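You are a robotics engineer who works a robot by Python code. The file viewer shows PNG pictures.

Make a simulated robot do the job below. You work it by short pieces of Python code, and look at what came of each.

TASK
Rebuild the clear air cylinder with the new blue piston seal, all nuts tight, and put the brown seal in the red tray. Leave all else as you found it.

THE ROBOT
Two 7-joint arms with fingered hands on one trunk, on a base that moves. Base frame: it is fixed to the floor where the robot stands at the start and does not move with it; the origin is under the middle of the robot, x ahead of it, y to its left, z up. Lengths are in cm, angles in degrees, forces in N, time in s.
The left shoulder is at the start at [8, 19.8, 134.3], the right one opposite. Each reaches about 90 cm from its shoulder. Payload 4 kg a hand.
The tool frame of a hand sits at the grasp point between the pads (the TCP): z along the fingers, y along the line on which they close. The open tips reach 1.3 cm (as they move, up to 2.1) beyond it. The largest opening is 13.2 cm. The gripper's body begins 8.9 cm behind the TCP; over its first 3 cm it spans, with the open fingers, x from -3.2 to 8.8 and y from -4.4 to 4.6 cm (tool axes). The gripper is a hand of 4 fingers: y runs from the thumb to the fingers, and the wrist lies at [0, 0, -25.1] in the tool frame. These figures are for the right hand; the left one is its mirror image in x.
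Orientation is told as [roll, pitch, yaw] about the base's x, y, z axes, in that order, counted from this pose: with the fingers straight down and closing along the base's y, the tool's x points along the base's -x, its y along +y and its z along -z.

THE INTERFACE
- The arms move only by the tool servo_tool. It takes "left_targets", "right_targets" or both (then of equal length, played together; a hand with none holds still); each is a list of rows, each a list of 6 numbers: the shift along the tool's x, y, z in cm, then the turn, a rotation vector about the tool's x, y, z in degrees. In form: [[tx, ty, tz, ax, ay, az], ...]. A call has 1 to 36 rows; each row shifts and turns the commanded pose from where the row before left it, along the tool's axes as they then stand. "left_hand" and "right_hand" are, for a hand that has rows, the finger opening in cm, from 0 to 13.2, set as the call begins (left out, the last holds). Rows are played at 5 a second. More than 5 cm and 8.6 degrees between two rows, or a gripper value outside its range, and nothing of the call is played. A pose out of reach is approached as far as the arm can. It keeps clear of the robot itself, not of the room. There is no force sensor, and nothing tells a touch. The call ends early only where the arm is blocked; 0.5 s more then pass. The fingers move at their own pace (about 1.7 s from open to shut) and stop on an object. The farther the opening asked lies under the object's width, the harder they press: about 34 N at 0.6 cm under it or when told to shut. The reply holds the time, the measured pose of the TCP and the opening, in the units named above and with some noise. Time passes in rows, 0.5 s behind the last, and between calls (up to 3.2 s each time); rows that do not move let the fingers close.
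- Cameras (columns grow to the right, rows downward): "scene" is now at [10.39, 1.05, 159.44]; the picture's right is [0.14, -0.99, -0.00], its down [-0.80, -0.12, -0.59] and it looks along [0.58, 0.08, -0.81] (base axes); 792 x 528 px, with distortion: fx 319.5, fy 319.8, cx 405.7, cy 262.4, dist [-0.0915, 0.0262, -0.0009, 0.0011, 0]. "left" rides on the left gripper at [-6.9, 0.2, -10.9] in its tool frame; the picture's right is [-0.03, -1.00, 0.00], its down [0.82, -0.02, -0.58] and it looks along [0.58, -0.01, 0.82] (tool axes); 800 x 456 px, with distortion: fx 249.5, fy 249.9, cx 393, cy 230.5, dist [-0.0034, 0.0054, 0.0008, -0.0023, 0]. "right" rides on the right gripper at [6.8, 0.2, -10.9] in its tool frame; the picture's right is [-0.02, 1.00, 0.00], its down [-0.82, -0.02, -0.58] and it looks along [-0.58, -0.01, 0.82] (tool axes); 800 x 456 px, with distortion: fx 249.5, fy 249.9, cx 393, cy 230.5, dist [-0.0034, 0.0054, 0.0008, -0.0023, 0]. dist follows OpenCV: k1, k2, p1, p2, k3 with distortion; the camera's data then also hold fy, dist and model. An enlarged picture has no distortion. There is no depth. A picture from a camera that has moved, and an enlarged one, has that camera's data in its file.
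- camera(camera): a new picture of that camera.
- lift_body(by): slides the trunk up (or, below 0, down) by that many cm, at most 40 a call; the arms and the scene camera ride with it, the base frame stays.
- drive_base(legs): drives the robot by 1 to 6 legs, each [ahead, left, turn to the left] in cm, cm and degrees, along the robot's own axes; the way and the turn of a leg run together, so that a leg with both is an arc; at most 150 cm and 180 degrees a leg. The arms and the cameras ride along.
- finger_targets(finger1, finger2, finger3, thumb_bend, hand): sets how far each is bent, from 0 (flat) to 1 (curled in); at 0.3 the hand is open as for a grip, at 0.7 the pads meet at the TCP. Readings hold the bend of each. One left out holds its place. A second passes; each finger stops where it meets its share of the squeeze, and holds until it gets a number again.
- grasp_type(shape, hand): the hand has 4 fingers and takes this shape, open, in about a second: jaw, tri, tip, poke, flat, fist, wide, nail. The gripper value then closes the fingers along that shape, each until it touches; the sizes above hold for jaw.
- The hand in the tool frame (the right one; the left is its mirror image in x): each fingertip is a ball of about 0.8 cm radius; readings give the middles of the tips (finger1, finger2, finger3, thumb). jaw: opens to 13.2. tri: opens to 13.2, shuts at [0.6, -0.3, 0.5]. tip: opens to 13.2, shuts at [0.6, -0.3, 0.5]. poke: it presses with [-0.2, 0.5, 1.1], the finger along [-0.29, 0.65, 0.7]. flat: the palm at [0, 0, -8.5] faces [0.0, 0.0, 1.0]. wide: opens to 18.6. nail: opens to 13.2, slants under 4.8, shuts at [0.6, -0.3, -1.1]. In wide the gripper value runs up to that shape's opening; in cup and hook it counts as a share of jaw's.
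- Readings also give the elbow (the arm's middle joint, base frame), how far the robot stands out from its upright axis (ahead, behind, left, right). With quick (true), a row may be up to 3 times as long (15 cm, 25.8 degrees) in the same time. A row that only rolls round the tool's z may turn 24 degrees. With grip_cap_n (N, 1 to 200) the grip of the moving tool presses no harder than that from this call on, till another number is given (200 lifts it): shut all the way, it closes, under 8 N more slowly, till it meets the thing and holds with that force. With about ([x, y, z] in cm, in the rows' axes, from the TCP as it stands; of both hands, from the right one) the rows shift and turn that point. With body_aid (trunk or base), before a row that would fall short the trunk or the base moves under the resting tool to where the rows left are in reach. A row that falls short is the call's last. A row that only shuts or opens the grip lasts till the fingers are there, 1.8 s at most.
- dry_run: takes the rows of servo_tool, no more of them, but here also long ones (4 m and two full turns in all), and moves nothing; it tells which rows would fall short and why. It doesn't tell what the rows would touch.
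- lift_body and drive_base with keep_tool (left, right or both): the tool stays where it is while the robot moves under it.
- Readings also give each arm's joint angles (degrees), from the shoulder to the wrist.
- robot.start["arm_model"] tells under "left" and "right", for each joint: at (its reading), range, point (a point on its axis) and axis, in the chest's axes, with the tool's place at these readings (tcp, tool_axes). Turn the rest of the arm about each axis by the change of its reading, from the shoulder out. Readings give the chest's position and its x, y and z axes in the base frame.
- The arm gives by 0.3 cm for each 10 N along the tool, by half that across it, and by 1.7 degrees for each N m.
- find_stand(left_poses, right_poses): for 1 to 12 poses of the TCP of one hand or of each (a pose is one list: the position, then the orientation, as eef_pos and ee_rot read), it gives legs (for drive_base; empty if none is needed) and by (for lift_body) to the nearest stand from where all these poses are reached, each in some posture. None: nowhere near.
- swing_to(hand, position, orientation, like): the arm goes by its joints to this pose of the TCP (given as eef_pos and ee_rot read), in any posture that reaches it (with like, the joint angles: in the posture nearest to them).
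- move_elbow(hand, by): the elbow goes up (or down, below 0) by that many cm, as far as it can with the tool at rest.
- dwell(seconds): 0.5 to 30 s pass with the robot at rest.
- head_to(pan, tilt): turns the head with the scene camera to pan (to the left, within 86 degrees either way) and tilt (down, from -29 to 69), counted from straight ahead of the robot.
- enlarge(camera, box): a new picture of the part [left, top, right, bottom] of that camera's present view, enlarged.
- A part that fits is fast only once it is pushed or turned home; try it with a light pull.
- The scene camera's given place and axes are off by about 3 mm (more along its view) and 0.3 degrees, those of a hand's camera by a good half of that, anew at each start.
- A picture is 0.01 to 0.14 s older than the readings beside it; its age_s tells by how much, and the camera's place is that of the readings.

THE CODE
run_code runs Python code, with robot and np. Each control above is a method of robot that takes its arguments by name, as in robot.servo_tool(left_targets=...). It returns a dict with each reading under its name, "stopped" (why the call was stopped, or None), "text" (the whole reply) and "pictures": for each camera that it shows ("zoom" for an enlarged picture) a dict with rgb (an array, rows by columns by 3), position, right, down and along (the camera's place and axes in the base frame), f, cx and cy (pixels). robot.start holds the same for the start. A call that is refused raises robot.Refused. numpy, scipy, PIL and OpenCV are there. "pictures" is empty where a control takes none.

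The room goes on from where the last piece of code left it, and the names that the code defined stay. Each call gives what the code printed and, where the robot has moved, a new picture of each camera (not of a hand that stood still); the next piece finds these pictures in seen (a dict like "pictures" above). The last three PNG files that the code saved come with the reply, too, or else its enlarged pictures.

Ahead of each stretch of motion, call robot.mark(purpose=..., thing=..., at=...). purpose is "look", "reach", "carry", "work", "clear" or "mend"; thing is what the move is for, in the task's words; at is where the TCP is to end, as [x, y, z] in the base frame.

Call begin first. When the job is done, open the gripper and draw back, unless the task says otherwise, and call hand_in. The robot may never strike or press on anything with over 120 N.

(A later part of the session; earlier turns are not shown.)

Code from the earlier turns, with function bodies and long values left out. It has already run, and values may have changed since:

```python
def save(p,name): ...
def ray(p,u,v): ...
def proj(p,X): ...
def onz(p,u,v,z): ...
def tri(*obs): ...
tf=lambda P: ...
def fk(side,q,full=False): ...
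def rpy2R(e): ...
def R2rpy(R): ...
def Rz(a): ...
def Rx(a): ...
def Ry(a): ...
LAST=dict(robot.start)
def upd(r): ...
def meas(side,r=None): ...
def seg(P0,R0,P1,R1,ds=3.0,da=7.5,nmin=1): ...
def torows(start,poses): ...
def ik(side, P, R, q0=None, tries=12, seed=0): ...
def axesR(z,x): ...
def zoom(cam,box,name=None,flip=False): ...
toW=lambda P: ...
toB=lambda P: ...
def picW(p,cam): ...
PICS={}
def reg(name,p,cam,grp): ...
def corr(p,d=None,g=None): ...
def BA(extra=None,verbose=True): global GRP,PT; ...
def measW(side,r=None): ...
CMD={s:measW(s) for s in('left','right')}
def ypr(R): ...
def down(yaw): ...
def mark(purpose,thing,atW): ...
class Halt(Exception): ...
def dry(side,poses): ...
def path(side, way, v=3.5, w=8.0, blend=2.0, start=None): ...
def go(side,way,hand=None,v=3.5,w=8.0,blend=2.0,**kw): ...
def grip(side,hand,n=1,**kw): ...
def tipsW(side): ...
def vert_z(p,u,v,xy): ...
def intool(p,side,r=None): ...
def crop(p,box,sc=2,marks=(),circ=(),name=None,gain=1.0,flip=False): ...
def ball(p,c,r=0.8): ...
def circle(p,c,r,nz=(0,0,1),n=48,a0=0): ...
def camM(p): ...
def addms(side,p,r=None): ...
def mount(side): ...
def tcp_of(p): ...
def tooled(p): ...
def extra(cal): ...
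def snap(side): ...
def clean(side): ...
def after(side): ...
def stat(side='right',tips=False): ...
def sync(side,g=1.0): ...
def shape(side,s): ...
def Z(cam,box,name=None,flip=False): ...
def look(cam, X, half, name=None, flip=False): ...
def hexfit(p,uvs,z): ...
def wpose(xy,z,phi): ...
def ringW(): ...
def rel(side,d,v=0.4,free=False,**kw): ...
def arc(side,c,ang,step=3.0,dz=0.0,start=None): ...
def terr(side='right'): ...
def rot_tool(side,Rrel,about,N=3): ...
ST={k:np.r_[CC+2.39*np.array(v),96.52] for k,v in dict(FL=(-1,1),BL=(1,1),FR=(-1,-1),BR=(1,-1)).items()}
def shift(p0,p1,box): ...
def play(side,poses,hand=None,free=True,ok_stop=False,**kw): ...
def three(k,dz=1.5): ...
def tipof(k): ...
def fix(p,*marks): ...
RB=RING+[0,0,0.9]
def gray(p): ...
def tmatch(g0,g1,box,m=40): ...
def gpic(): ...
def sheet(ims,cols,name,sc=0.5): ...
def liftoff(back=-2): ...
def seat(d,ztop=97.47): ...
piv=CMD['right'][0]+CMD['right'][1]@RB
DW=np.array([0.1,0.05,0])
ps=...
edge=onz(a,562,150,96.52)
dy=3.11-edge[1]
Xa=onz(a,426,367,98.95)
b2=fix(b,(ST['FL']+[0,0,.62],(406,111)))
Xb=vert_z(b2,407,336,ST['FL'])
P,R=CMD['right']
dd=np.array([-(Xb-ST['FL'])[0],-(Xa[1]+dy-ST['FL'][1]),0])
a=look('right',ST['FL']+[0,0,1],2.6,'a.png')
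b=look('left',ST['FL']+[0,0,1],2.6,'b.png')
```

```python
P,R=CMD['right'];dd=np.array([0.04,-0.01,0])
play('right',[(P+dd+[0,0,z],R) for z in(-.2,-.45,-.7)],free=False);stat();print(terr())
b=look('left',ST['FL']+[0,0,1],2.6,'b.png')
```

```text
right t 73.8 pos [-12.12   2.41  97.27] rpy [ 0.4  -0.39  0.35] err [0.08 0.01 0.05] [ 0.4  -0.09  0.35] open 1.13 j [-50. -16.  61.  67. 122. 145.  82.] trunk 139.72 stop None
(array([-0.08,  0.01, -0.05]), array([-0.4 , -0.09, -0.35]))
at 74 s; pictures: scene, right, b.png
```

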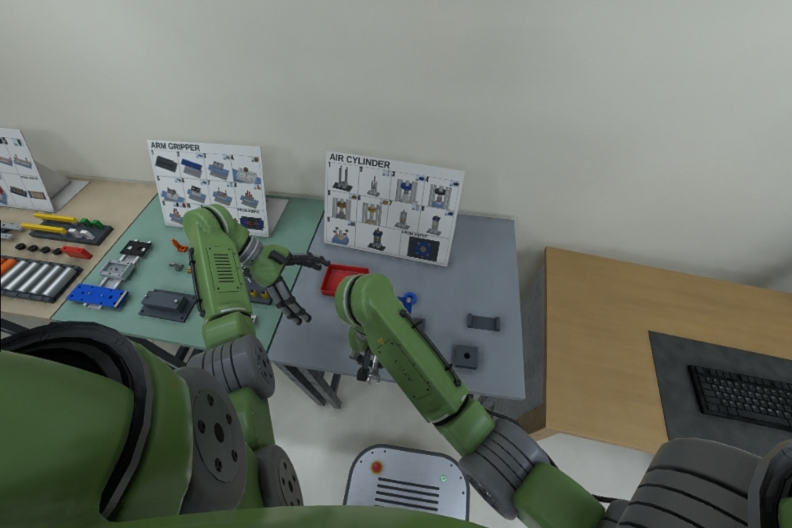

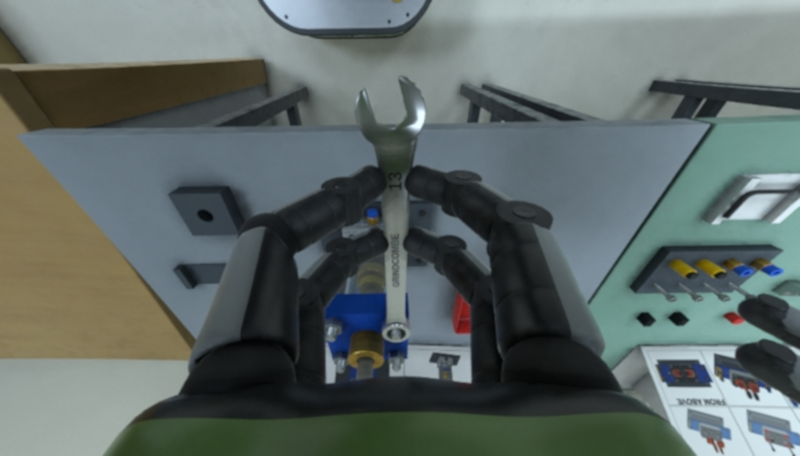

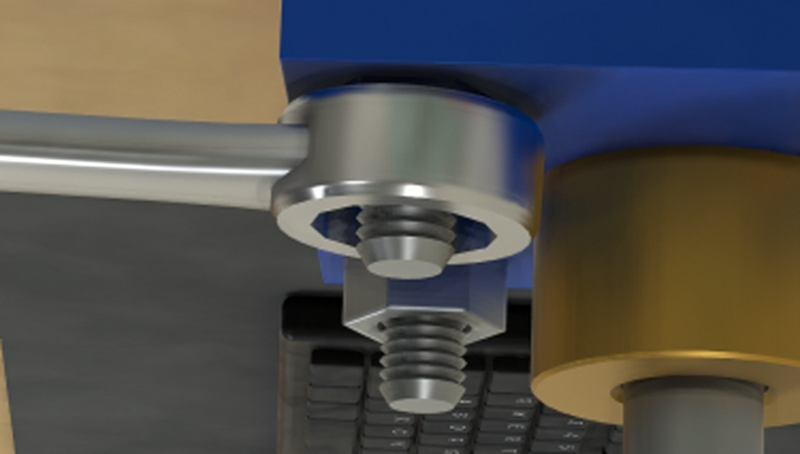

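```python
piv=CMD['right'][0]+CMD['right'][1]@RB;print(piv-ST['FL']);PIVS={'FL':piv.copy()}
play('right',arc('right',piv,57,4),free=False);print(terr(),LAST['right_opening'])
p=corr(PICS['r3b'],None,GRP['r3']);cr=[onz(p,*uv,82.98) for uv in[(553,85),(584,76),(529,185),(503,190),(306,122),(333,116),(302,219),(274,223)]];print(np.array(cr));CR=np.mean(cr,0);print(CR)
WC=np.array([CR[0],CR[1],83.68]);WCR=down(90)@Ry(-0.3)
mark('carry','wrench',WC)
ps=liftoff();P,R=ps[-1]
ps+=path('right',[(P+[0,0,1.2],R),wpose((-5,-4),100,-110),(np.array([0.,-21,99]),down(85)),(WC+[0,0,6],WCR),(WC+[0,0,1.0],WCR)],v=3,w=7.5,blend=2,start=ps[-1])
play('right',ps);stat('right',True)
a=look('right',WC,7,'a.png');c=look('left',WC,7,'c.png',True);b=look('scene',WC,9,'b.png')
```

```text
[ 0.08  0.11 -0.02]
(array([ 0.09, -0.02,  0.08]), array([-0.08,  0.02, -0.15])) 1.13
[[  8.3  -27.29  82.98]
 [  8.44 -28.19  82.98]
 [  4.58 -28.16  82.98]
 [  4.53 -27.3   82.98]
 [  8.37 -19.34  82.98]
 [  8.44 -20.21  82.98]
 [  4.56 -20.27  82.98]
 [  4.56 -19.27  82.98]]
[  6.47 -23.75  82.98]
right t 81.9 pos [  6.45 -23.78  84.61] rpy [-0.33 -0.17 90.05] err [-0.02 -0.02 -0.05] [-0.09 -0.25  0.04] open 1.13 j [ -5.  -4.  51.  42. 146. 108. -29.] trunk 139.32 stop None
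  tips [[1.84, 1.22, 0.37], [-1.82, 1.1, 0.43], [-1.81, -1.06, 0.39], [1.77, -1.25, 0.42]] [0.68, 0.69, 0.69, 0.67]
at 82 s; pictures: scene, right, a.png, c.png, b.png
```

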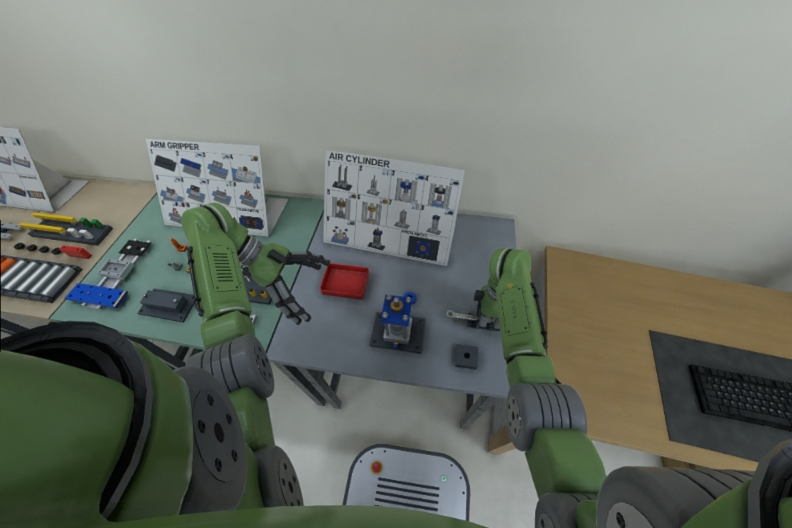

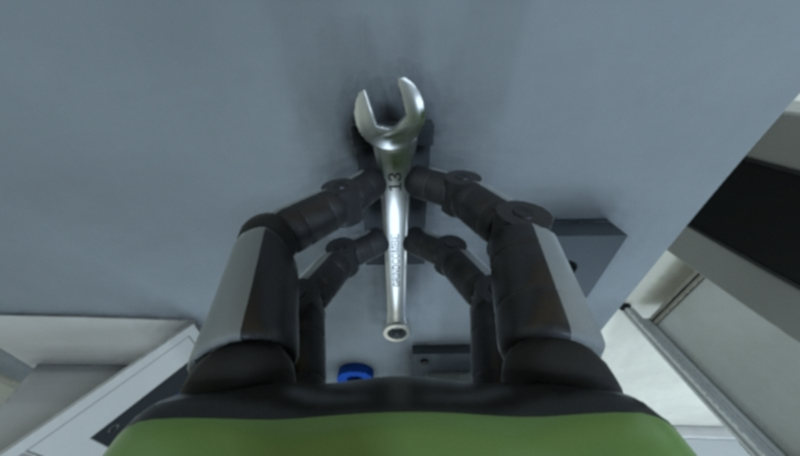

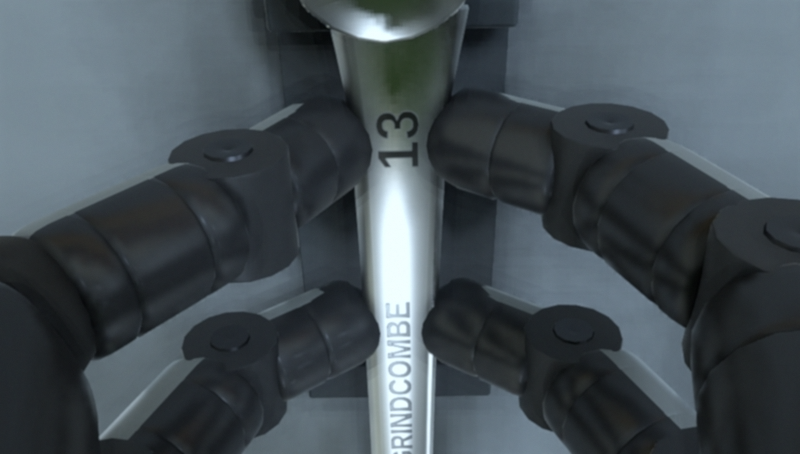

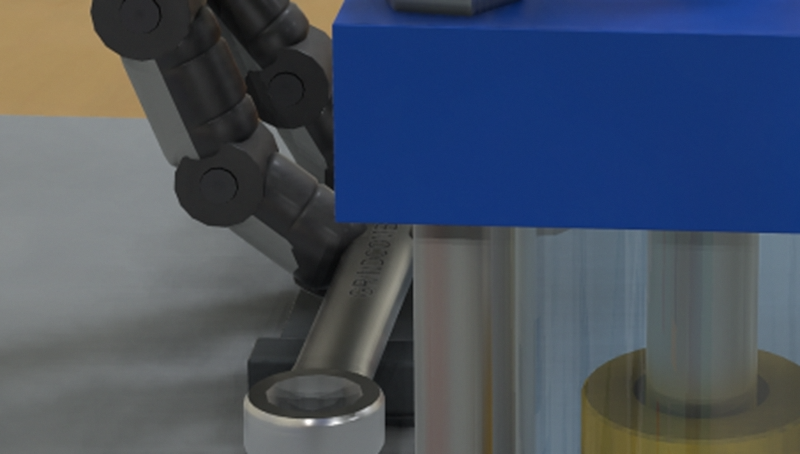

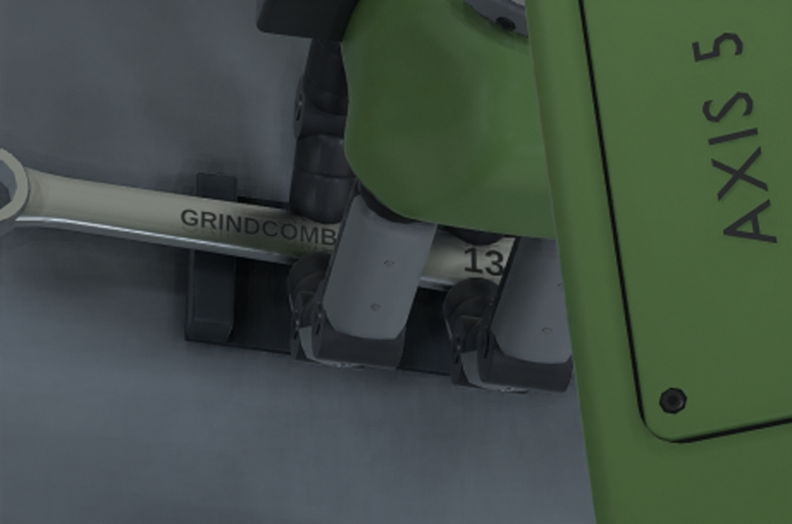

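```python
go('right',[(WC+[0,0,-0.03],WCR)],v=0.4,blend=0.5,free=False);stat('right',True)
grip('right',2.8);stat('right',True)
Wref=look('right',WC,7,'a.png');Wref_full=snap('right')
mark('clear','wrench',(2,-14,104))
go('right',[(WC+[0,0,5],WCR),(np.array([2,-16,100.]),down(85)),(np.array([0,-12,103.]),down(85))],v=3.5);stat()
shape('right','tip');stat('right',True)
look('scene',CR,10,'b.png');
```

```text
right t 83.1 pos [  6.48 -23.73  83.93] rpy [-0.24 -0.25 89.85] err [0.01 0.02 0.28] [-0.05 -0.24 -0.15] open 1.14 j [ -5.  -3.  50.  41. 147. 106. -28.] trunk 139.35 stop None
  tips [[1.84, 1.22, 0.37], [-1.82, 1.1, 0.43], [-1.81, -1.06, 0.39], [1.85, -1.09, 0.39]] [0.68, 0.69, 0.69, 0.67]
right t 84.3 pos [  6.46 -23.8   83.65] rpy [-0.21 -0.64 90.02] err [-0.01 -0.05 -0.  ] [ 0.34 -0.21  0.02] open 3.15 j [ -5.  -3.  49.  42. 147. 106. -28.] trunk 139.36 stop None
  tips [[1.77, 2.29, 0.5], [-1.84, 2.25, 0.51], [-1.89, -2.21, 0.56], [1.89, -2.27, 0.54]] [0.61, 0.62, 0.62, 0.6]
right t 86.8 pos [  0.11 -12.13 103.16] rpy [-0.03 -0.07 85.44] err [ 0.09 -0.1   0.12] [ 0.05 -0.03  0.33] open 3.11 j [-23. -20.  84.  47. 121. 147. -32.] trunk 139.66 stop None
right t 87.7 pos [  0.12 -12.13 103.14] rpy [ 0.04 -0.12 85.47] err [ 0.09 -0.1   0.1 ] [0.1  0.04 0.36] open 12.28 j [-23. -20.  84.  47. 121. 147. -32.] trunk 139.66 stop None
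  tips [[1.8, 7.23, 0.55], [-1.83, 7.32, 0.48], [-1.83, -7.27, 0.62], [1.85, -7.43, 0.47]] [0.31, 0.31, 0.31, 0.33]
at 88 s; pictures: scene, right, a.png, b.png
```

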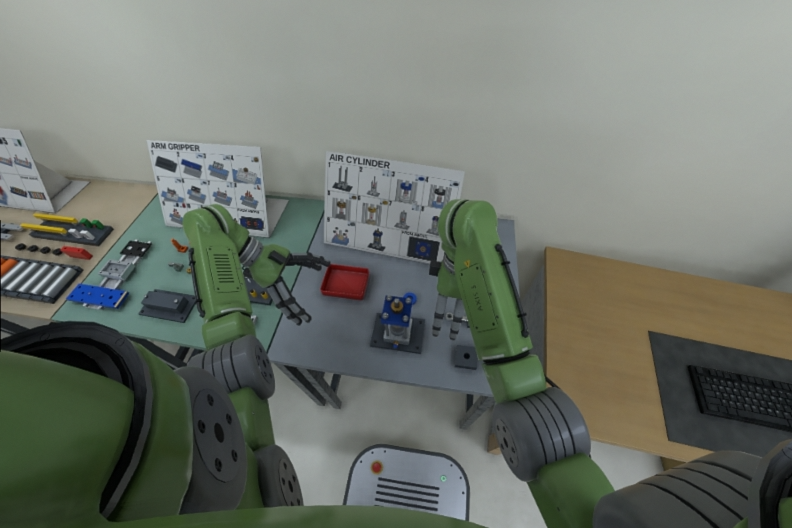

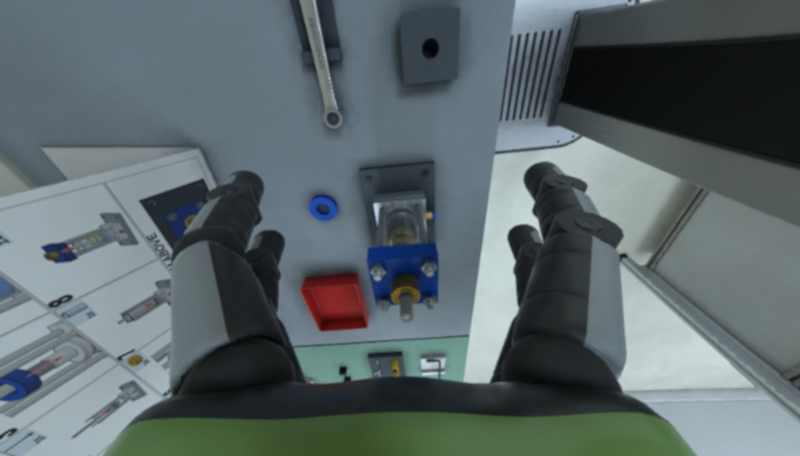

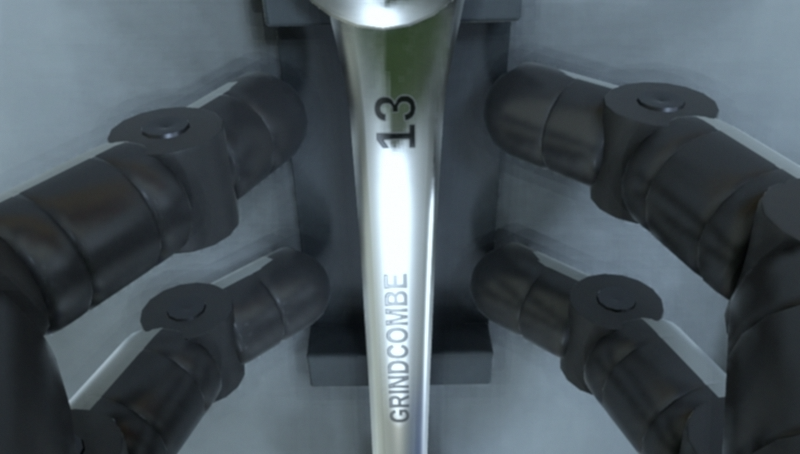

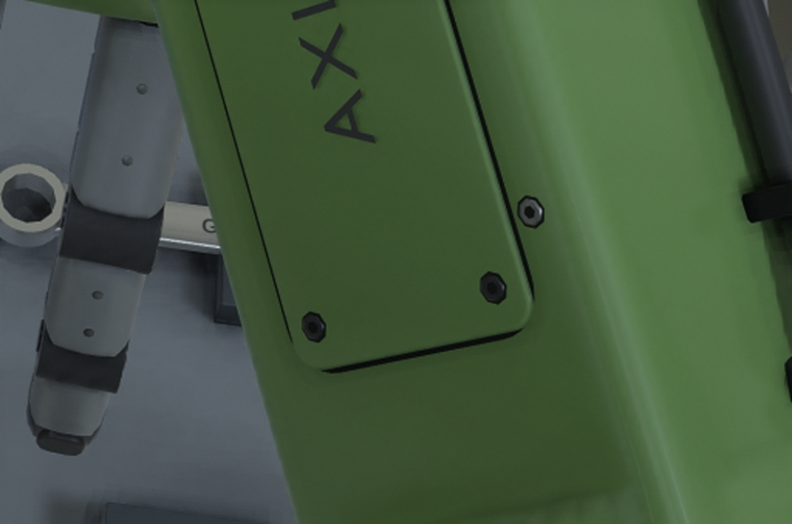

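```python
import time
def pinch(xyz,yaw,px=-1.8,pz=0.5,py=0.0):
    R=down(yaw);return (np.array(xyz,float)-R@np.array([px,py,pz]),R)
mark('reach','nut',pinch(ST['FR']+[0,0,.95],45)[0])
t0=time.time();ts=LAST['t']
go('right',[pinch(ST['FR']+[-.5,-1,5.5],50),pinch(ST['FR']+[0,0,3.2],45)],hand=2.6,v=1.6,w=6);stat('right',True)
print(time.time()-t0, LAST['t']-ts)
a=look('right',ST['FR']+[0,0,2],6,'a.png');b=look('left',ST['FR']+[0,0,3],7,'b.png',True)
```

```text
right t 90.1 pos [ -3.59  -3.94 100.19] rpy [ 0.12  0.16 45.06] err [ 0.02 -0.01 -0.02] [-0.02  0.15  0.05] open 2.23 j [-35. -13.  67.  59. 119. 150.  19.] trunk 139.83 stop None
  tips [[1.83, 1.11, 0.25], [-1.85, 1.15, 0.2], [-1.79, -1.01, 0.21], [1.85, -1.54, 0.36]] [0.69, 0.7, 0.7, 0.63]
2.8132097721099854 2.3999999999999915
at 90 s; pictures: scene, right, a.png, b.png
```

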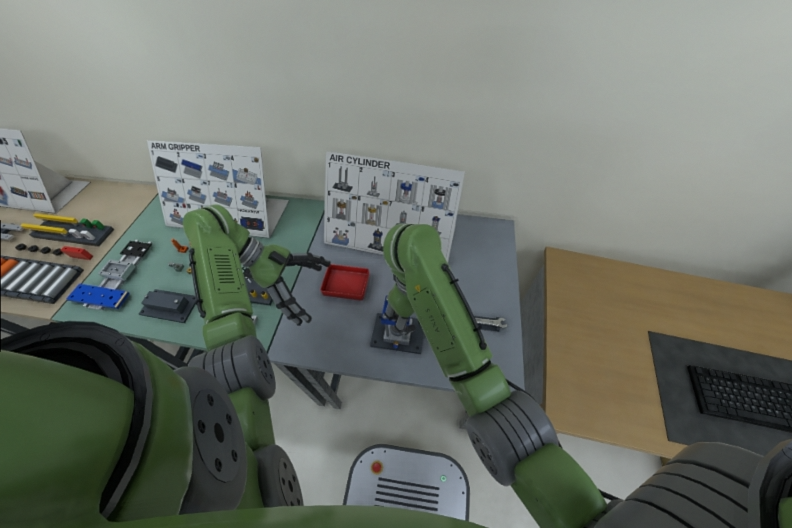

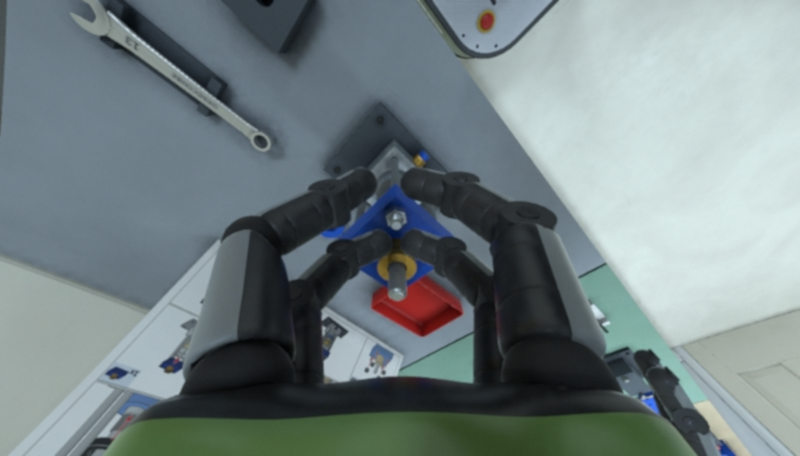

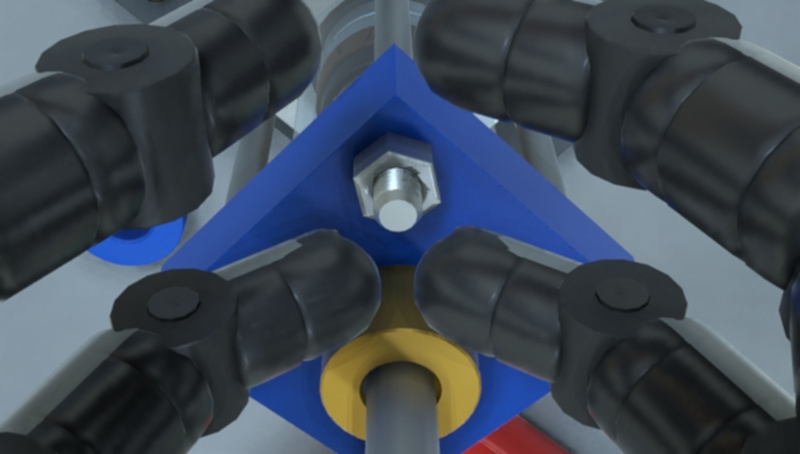

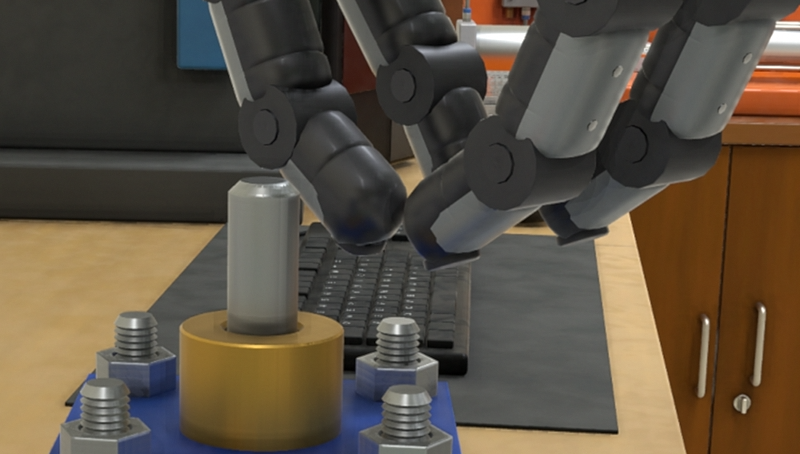

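```python
X=onz(a,397,215,97.81);P,R=clean('right');print(X-ST['FR'],R.T@(X-P))
shape('right','jaw')
ps=seg(*CMD['right'],*pinch(ST['FR']+[0,0,3.2],45),nmin=4)+path('right',[pinch(ST['FR']+[0,0,2.6],10),pinch(ST['FR']+[0,0,1.15],3)],v=0.6,w=8,blend=1)
play('right',ps,hand=2.3,free=False);stat('right',True)
a=look('right',ST['FR']+[0,0,1],4,'a.png');b=look('left',ST['FR']+[0,0,1.5],5,'b.png',True)
```

```text
[0.17 0.17 1.29] [-2.04  0.03  2.38]
right t 95.7 pos [-4.31 -2.82 98.14] rpy [0.13 0.13 2.86] err [-0.17 -0.07 -0.03] [ 0.12  0.14 -0.14] open 2.21 j [-37.  -7.  52.  70. 116. 153.  60.] trunk 139.83 stop None
  tips [[1.82, 1.92, 0.55], [-1.81, 2.03, 0.62], [-1.77, -1.94, 0.57], [1.92, -2.01, 0.45]] [0.63, 0.63, 0.63, 0.63]
at 96 s; pictures: scene, right, a.png, b.png
```

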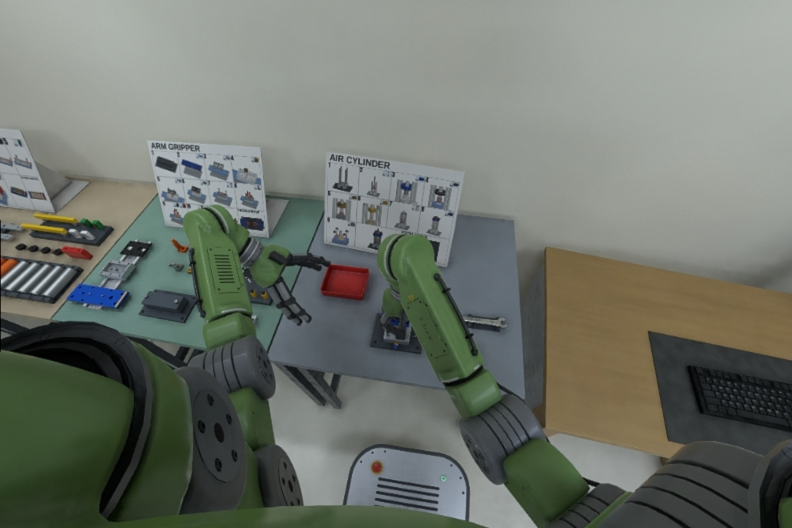

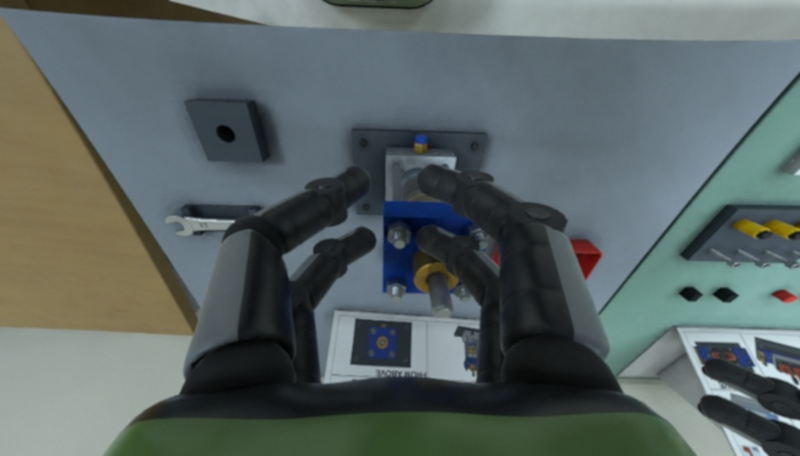

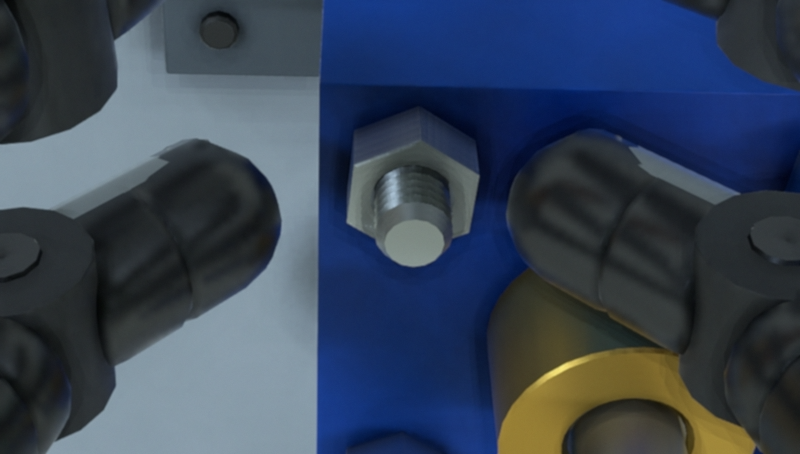

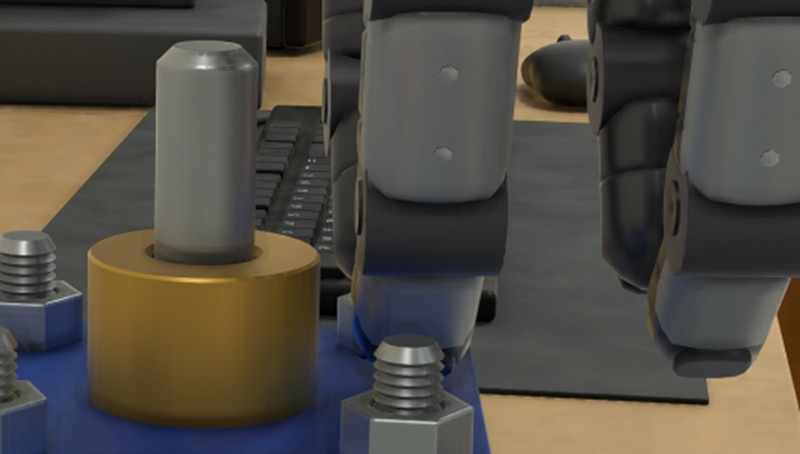

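```python
def ZT(cam,box,name=None):   # enlarged hand picture in the tool frame, calibrated
    p=picW(zoom(cam,box,name),cam);return corr(tooled(p))
def T_of(p): # table-frame corrected hand picture -> tool frame
    q=dict(p);mp,mR=mount(p['cam']);q['position']=mp;q['right'],q['down'],q['along']=mR.T;return corr(q)
at=T_of(a);xt=onz(at,414,243,98.14-97.81);print(xt,proj(at,[[-1.8,1.95,.55],[-1.8,-1.95,.55]]),onz(at,413,196,98.14-97.15))
P,R=CMD['right'];d=R@np.array([xt[0]+1.8,xt[1],0]);print(d)
mark('work','nut',P+d)
play('right',[(P+[0.2,0.18,-0.05],R),(P+[0.2,0.18,-0.15],R)],free=False);stat()
grip('right',0,grip_cap_n=8);stat('right',True)
a=look('right',ST['FR']+[0,0,1],4,'a.png');b=look('left',ST['FR']+[0,0,1.5],5,'b.png',True)
```

```text
[-1.97  0.21  0.33] [[585.73 212.86]
 [199.58 220.73]] [-1.87  0.22  0.99]
[0.16 0.22 0.  ]
right t 96.4 pos [-4.03 -2.61 98.08] rpy [0.09 0.18 2.85] err [-0.08 -0.05  0.06] [ 0.08  0.19 -0.15] open 2.21 j [-37.  -6.  51.  69. 116. 152.  60.] trunk 139.83 stop None
right t 97.7 pos [-4.04 -2.61 98.14] rpy [0.14 0.09 2.85] err [-0.1  -0.04  0.12] [ 0.13  0.1  -0.15] open 0.21 j [-37.  -6.  51.  69. 116. 152.  60.] trunk 139.84 stop None
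  tips [[1.81, 0.58, 0.51], [-1.77, 1.11, 0.6], [-1.8, -1.19, 0.59], [1.92, -0.82, 0.38]] [0.71, 0.68, 0.68, 0.7]
at 98 s; pictures: scene, right, a.png, b.png
```

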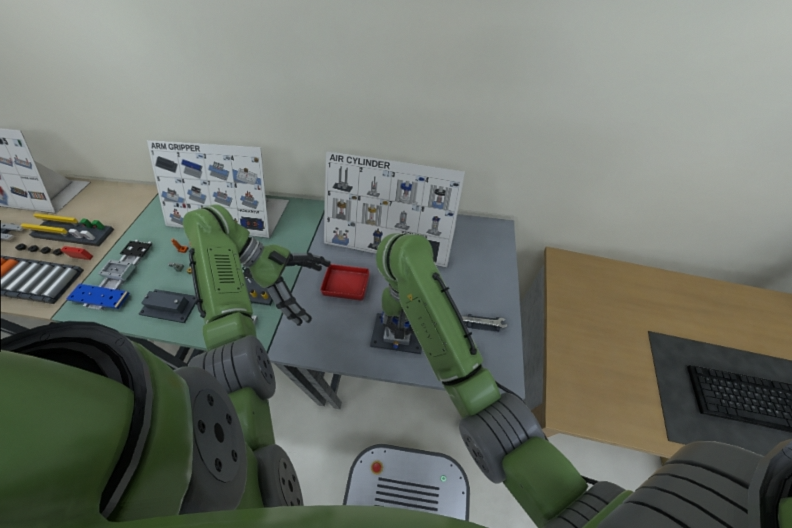

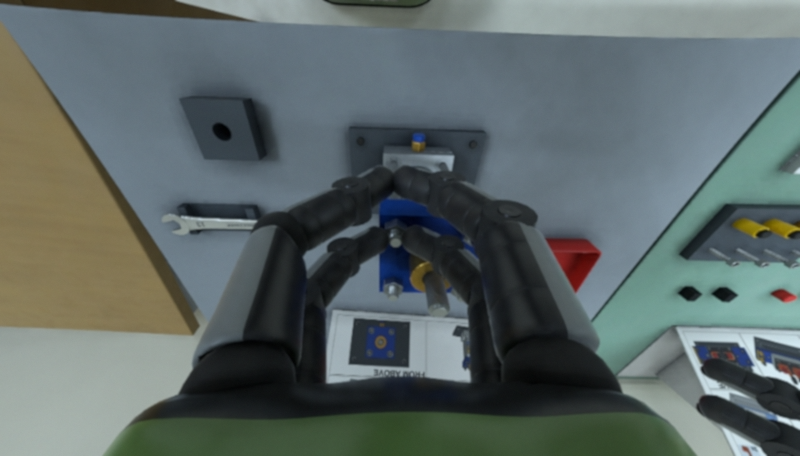

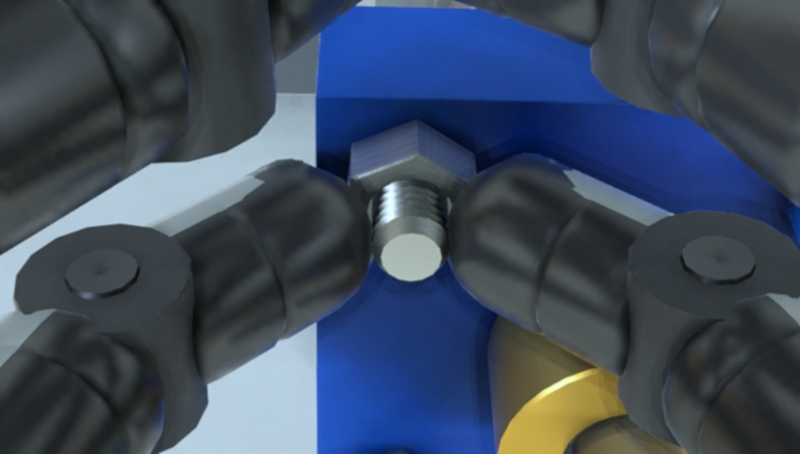

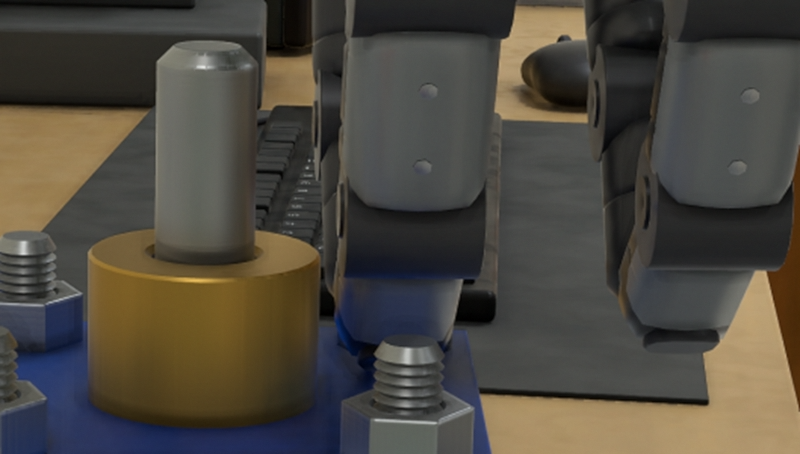

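```python
def spin(side,ang,about,hand=None,pre=0,dz=0.0,step=15,post=0,**kw):
    # ang: counter-clockwise seen from above, for a hand pointing down; dz: rise in cm
    N=max(1,int(np.ceil(abs(ang)/step-1e-9)));rows=[[0.]*6]*pre+[[0,0,-dz/N,0,0,-ang/N]]*N+[[0.]*6]*post
    a={side+'_targets':rows}
    if hand is not None: a[side+'_hand']=float(hand)
    r=upd(robot.servo_tool(**a,about=[float(x) for x in about],**kw))
    P,R=CMD[side];c=P+R@np.array(about,float)-dz*R[:,2];R=R@Rz(-ang);CMD[side]=(c-R@np.array(about,float),R)
    after(side)
    if r['stopped']: print('STOPPED',r['stopped']);stat(side);sync(side);raise Halt(r['stopped'])
    return r
AB=[-1.8,0,0]
NB=[345,205,447,268]
def npic(): return ZT('right',NB)
ims=[npic()['rgb']]
spin('right',42,AB,step=8.4);stat('right',True);ims.append(npic()['rgb'])
try:
    spin('right',42,AB,step=14)
except robot.Refused as e:
    print(e);spin('right',42,AB,step=8.4)
stat('right',True);ims.append(npic()['rgb'])
grip('right',2.1);stat('right',True);ims.append(npic()['rgb'])
sheet(ims,2,'a.png',0.7)
b=look('left',ST['FR']+[0,0,1.5],5,'b.png',True)
```

```text
right t 99.1 pos [-3.6  -3.6  98.32] rpy [ 0.3  -0.31 45.04] err [-0.17  0.14  0.3 ] [ 0.43 -0.01  0.04] open 0.16 j [-35. -10.  59.  63. 121. 147.  21.] trunk 139.83 stop None
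  tips [[1.79, 0.5, 0.53], [-1.78, 0.75, 0.5], [-1.84, -0.94, 0.45], [1.87, -0.63, 0.42]] [0.71, 0.7, 0.7, 0.7]
row 1 steps farther than a row can; nothing moved
right t 100.5 pos [-2.34 -4.34 98.3 ] rpy [-0.11 -0.72 87.25] err [-0.1  -0.07  0.28] [ 0.72 -0.15  0.25] open 0.16 j [-34. -12.  66.  56. 126. 141. -18.] trunk 139.83 stop None
  tips [[1.79, 0.5, 0.53], [-1.78, 0.75, 0.5], [-1.84, -0.94, 0.45], [1.87, -0.63, 0.42]] [0.71, 0.7, 0.7, 0.7]
right t 101.6 pos [-2.32 -4.33 98.21] rpy [-0.07 -0.12 87.25] err [-0.08 -0.06  0.19] [ 0.12 -0.08  0.25] open 2.18 j [-34. -11.  65.  56. 126. 141. -18.] trunk 139.82 stop None
  tips [[1.75, 1.89, 0.48], [-1.82, 1.79, 0.5], [-1.84, -1.9, 0.45], [1.9, -1.85, 0.48]] [0.64, 0.63, 0.63, 0.64]
at 102 s; pictures: scene, right, a.png, b.png
```

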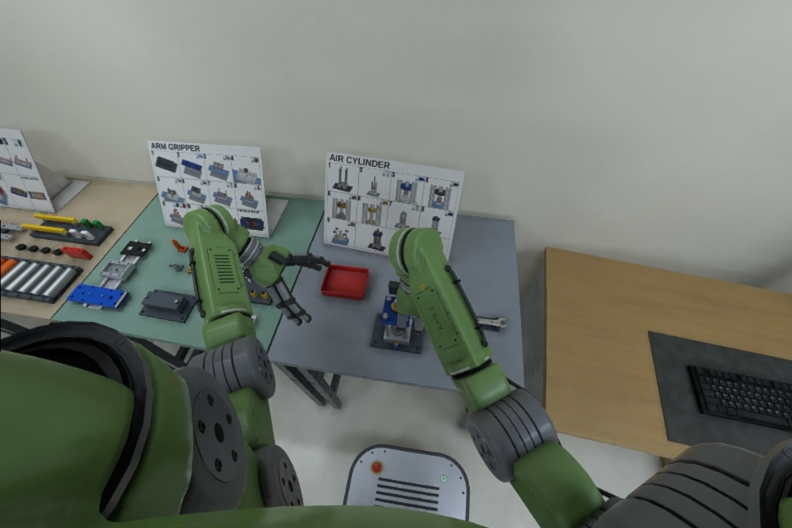

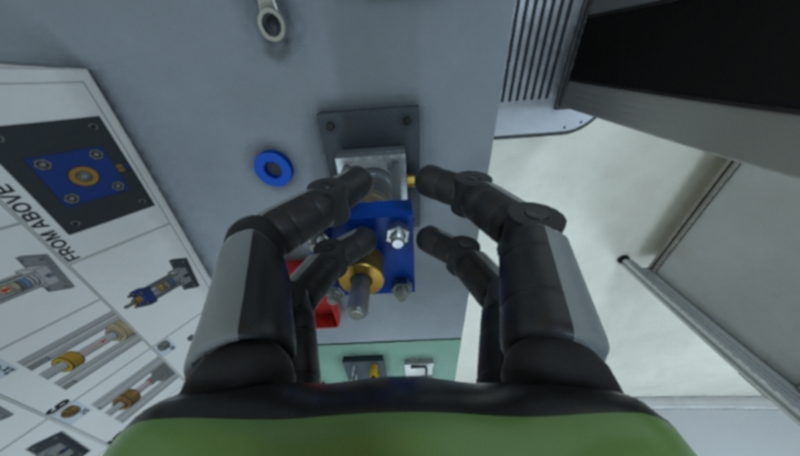

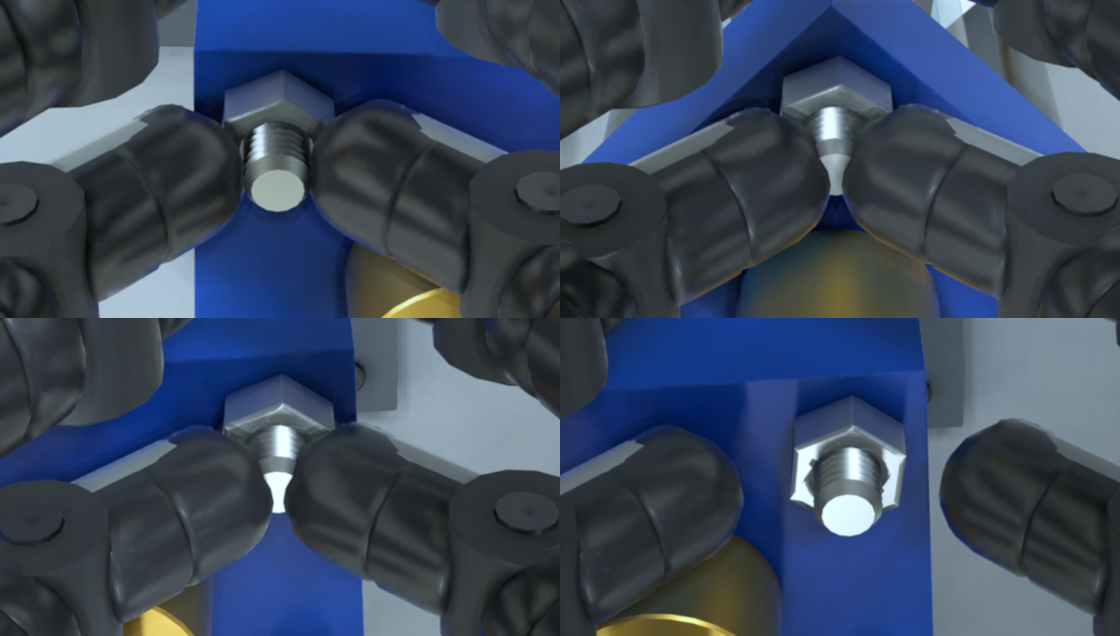

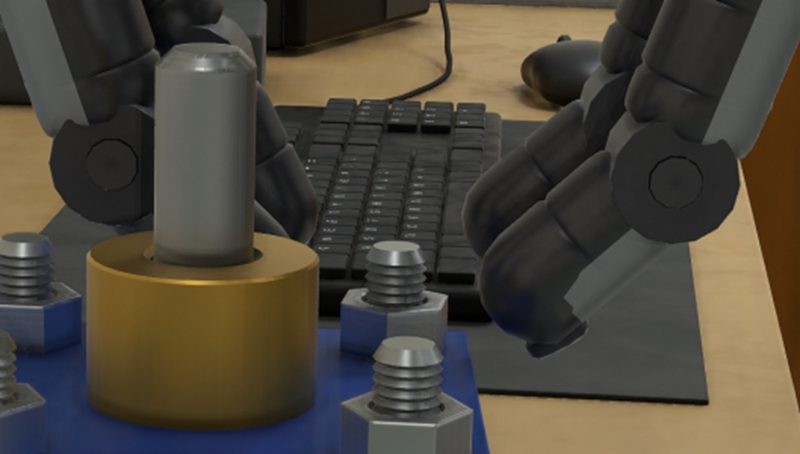

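```python
b=look('left',ST['FR']+[-1,0,1.],2.8)
P,R=clean('right');tw=P+np.array(LAST['right_fingertips'])@R.T;print(tw)
crop(b,(0,0,800,454),1.3,marks=[proj(b,tipof('FR')),proj(b,tipof('FL')),proj(b,ST['FR'])],circ=[ball(b,tw[1]),ball(b,tw[0])],name='a.png',flip=True,gain=1.5)
```

```text
[[-4.3  -5.98 97.73]
 [-4.02 -2.42 97.71]
 [-0.34 -2.58 97.77]
 [-0.57 -6.31 97.73]]
at 102 s; pictures: a.png
```

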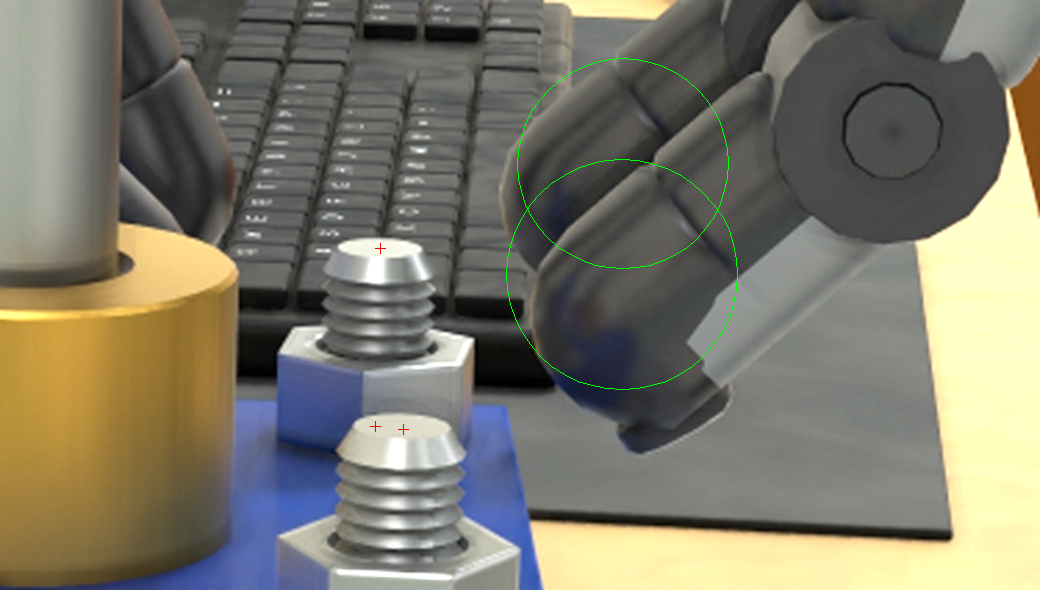

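```python
LB=None
def lbox(X,half):
    p=corr(picW(robot.camera(camera='left')['pictures']['left'],'left'));u,v=proj(p,X);h=p['f']*half/((np.array(X)-p['position'])@p['along']);return [int(u-h),int(v-h*.57),int(u+h+1),int(v+h*.57+1)]
LB=lbox(ST['FR']+[0,0,1],2.2)
ims=[];lms=[zoom('left',LB)['rgb'][::-1,::-1]]
for i in range(3):
    spin('right',-84,AB,step=16.8,quick=True)
    spin('right',84,AB,hand=0.85,pre=3,step=16.8,quick=True,grip_cap_n=200);stat('right',True);ims.append(npic()['rgb'])
    grip('right',2.1);ims.append(npic()['rgb']);lms.append(zoom('left',LB)['rgb'][::-1,::-1])
sheet(ims,2,'a.png',0.6);sheet(lms,2,'b.png',0.7)
```

```text
right t 105.9 pos [-2.27 -4.31 98.1 ] rpy [ 0.25 -0.26 87.53] err [-0.02 -0.04  0.08] [0.27 0.23 0.53] open 0.89 j [-34. -10.  64.  57. 125. 142. -19.] trunk 139.82 stop None
  tips [[1.81, 1.15, 0.51], [-1.82, 1.25, 0.46], [-1.87, -1.19, 0.55], [1.92, -1.2, 0.49]] [0.67, 0.67, 0.67, 0.67]
right t 110.5 pos [-2.36 -4.17 98.04] rpy [ 0.26 -0.36 87.23] err [-0.12  0.1   0.02] [0.38 0.24 0.23] open 0.82 j [-34. -10.  63.  57. 125. 142. -19.] trunk 140.06 stop None
  tips [[1.75, 1.2, 0.53], [-1.78, 1.48, 0.5], [-1.8, -1.27, 0.52], [1.94, -1.21, 0.42]] [0.67, 0.67, 0.67, 0.68]
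right t 115.4 pos [-2.06 -5.74 98.01] rpy [ 0.13  0.43 86.53] err [ 0.19 -1.47 -0.01] [-0.43  0.15 -0.47] open 0.84 j [-33. -11.  64.  57. 124. 142. -19.] trunk 140.15 stop None
  tips [[1.73, 1.26, 0.55], [-1.78, 1.49, 0.63], [-1.82, -1.47, 0.62], [1.88, -1.22, 0.55]] [0.67, 0.65, 0.66, 0.68]
at 116 s; pictures: scene, right, left, a.png, b.png
```

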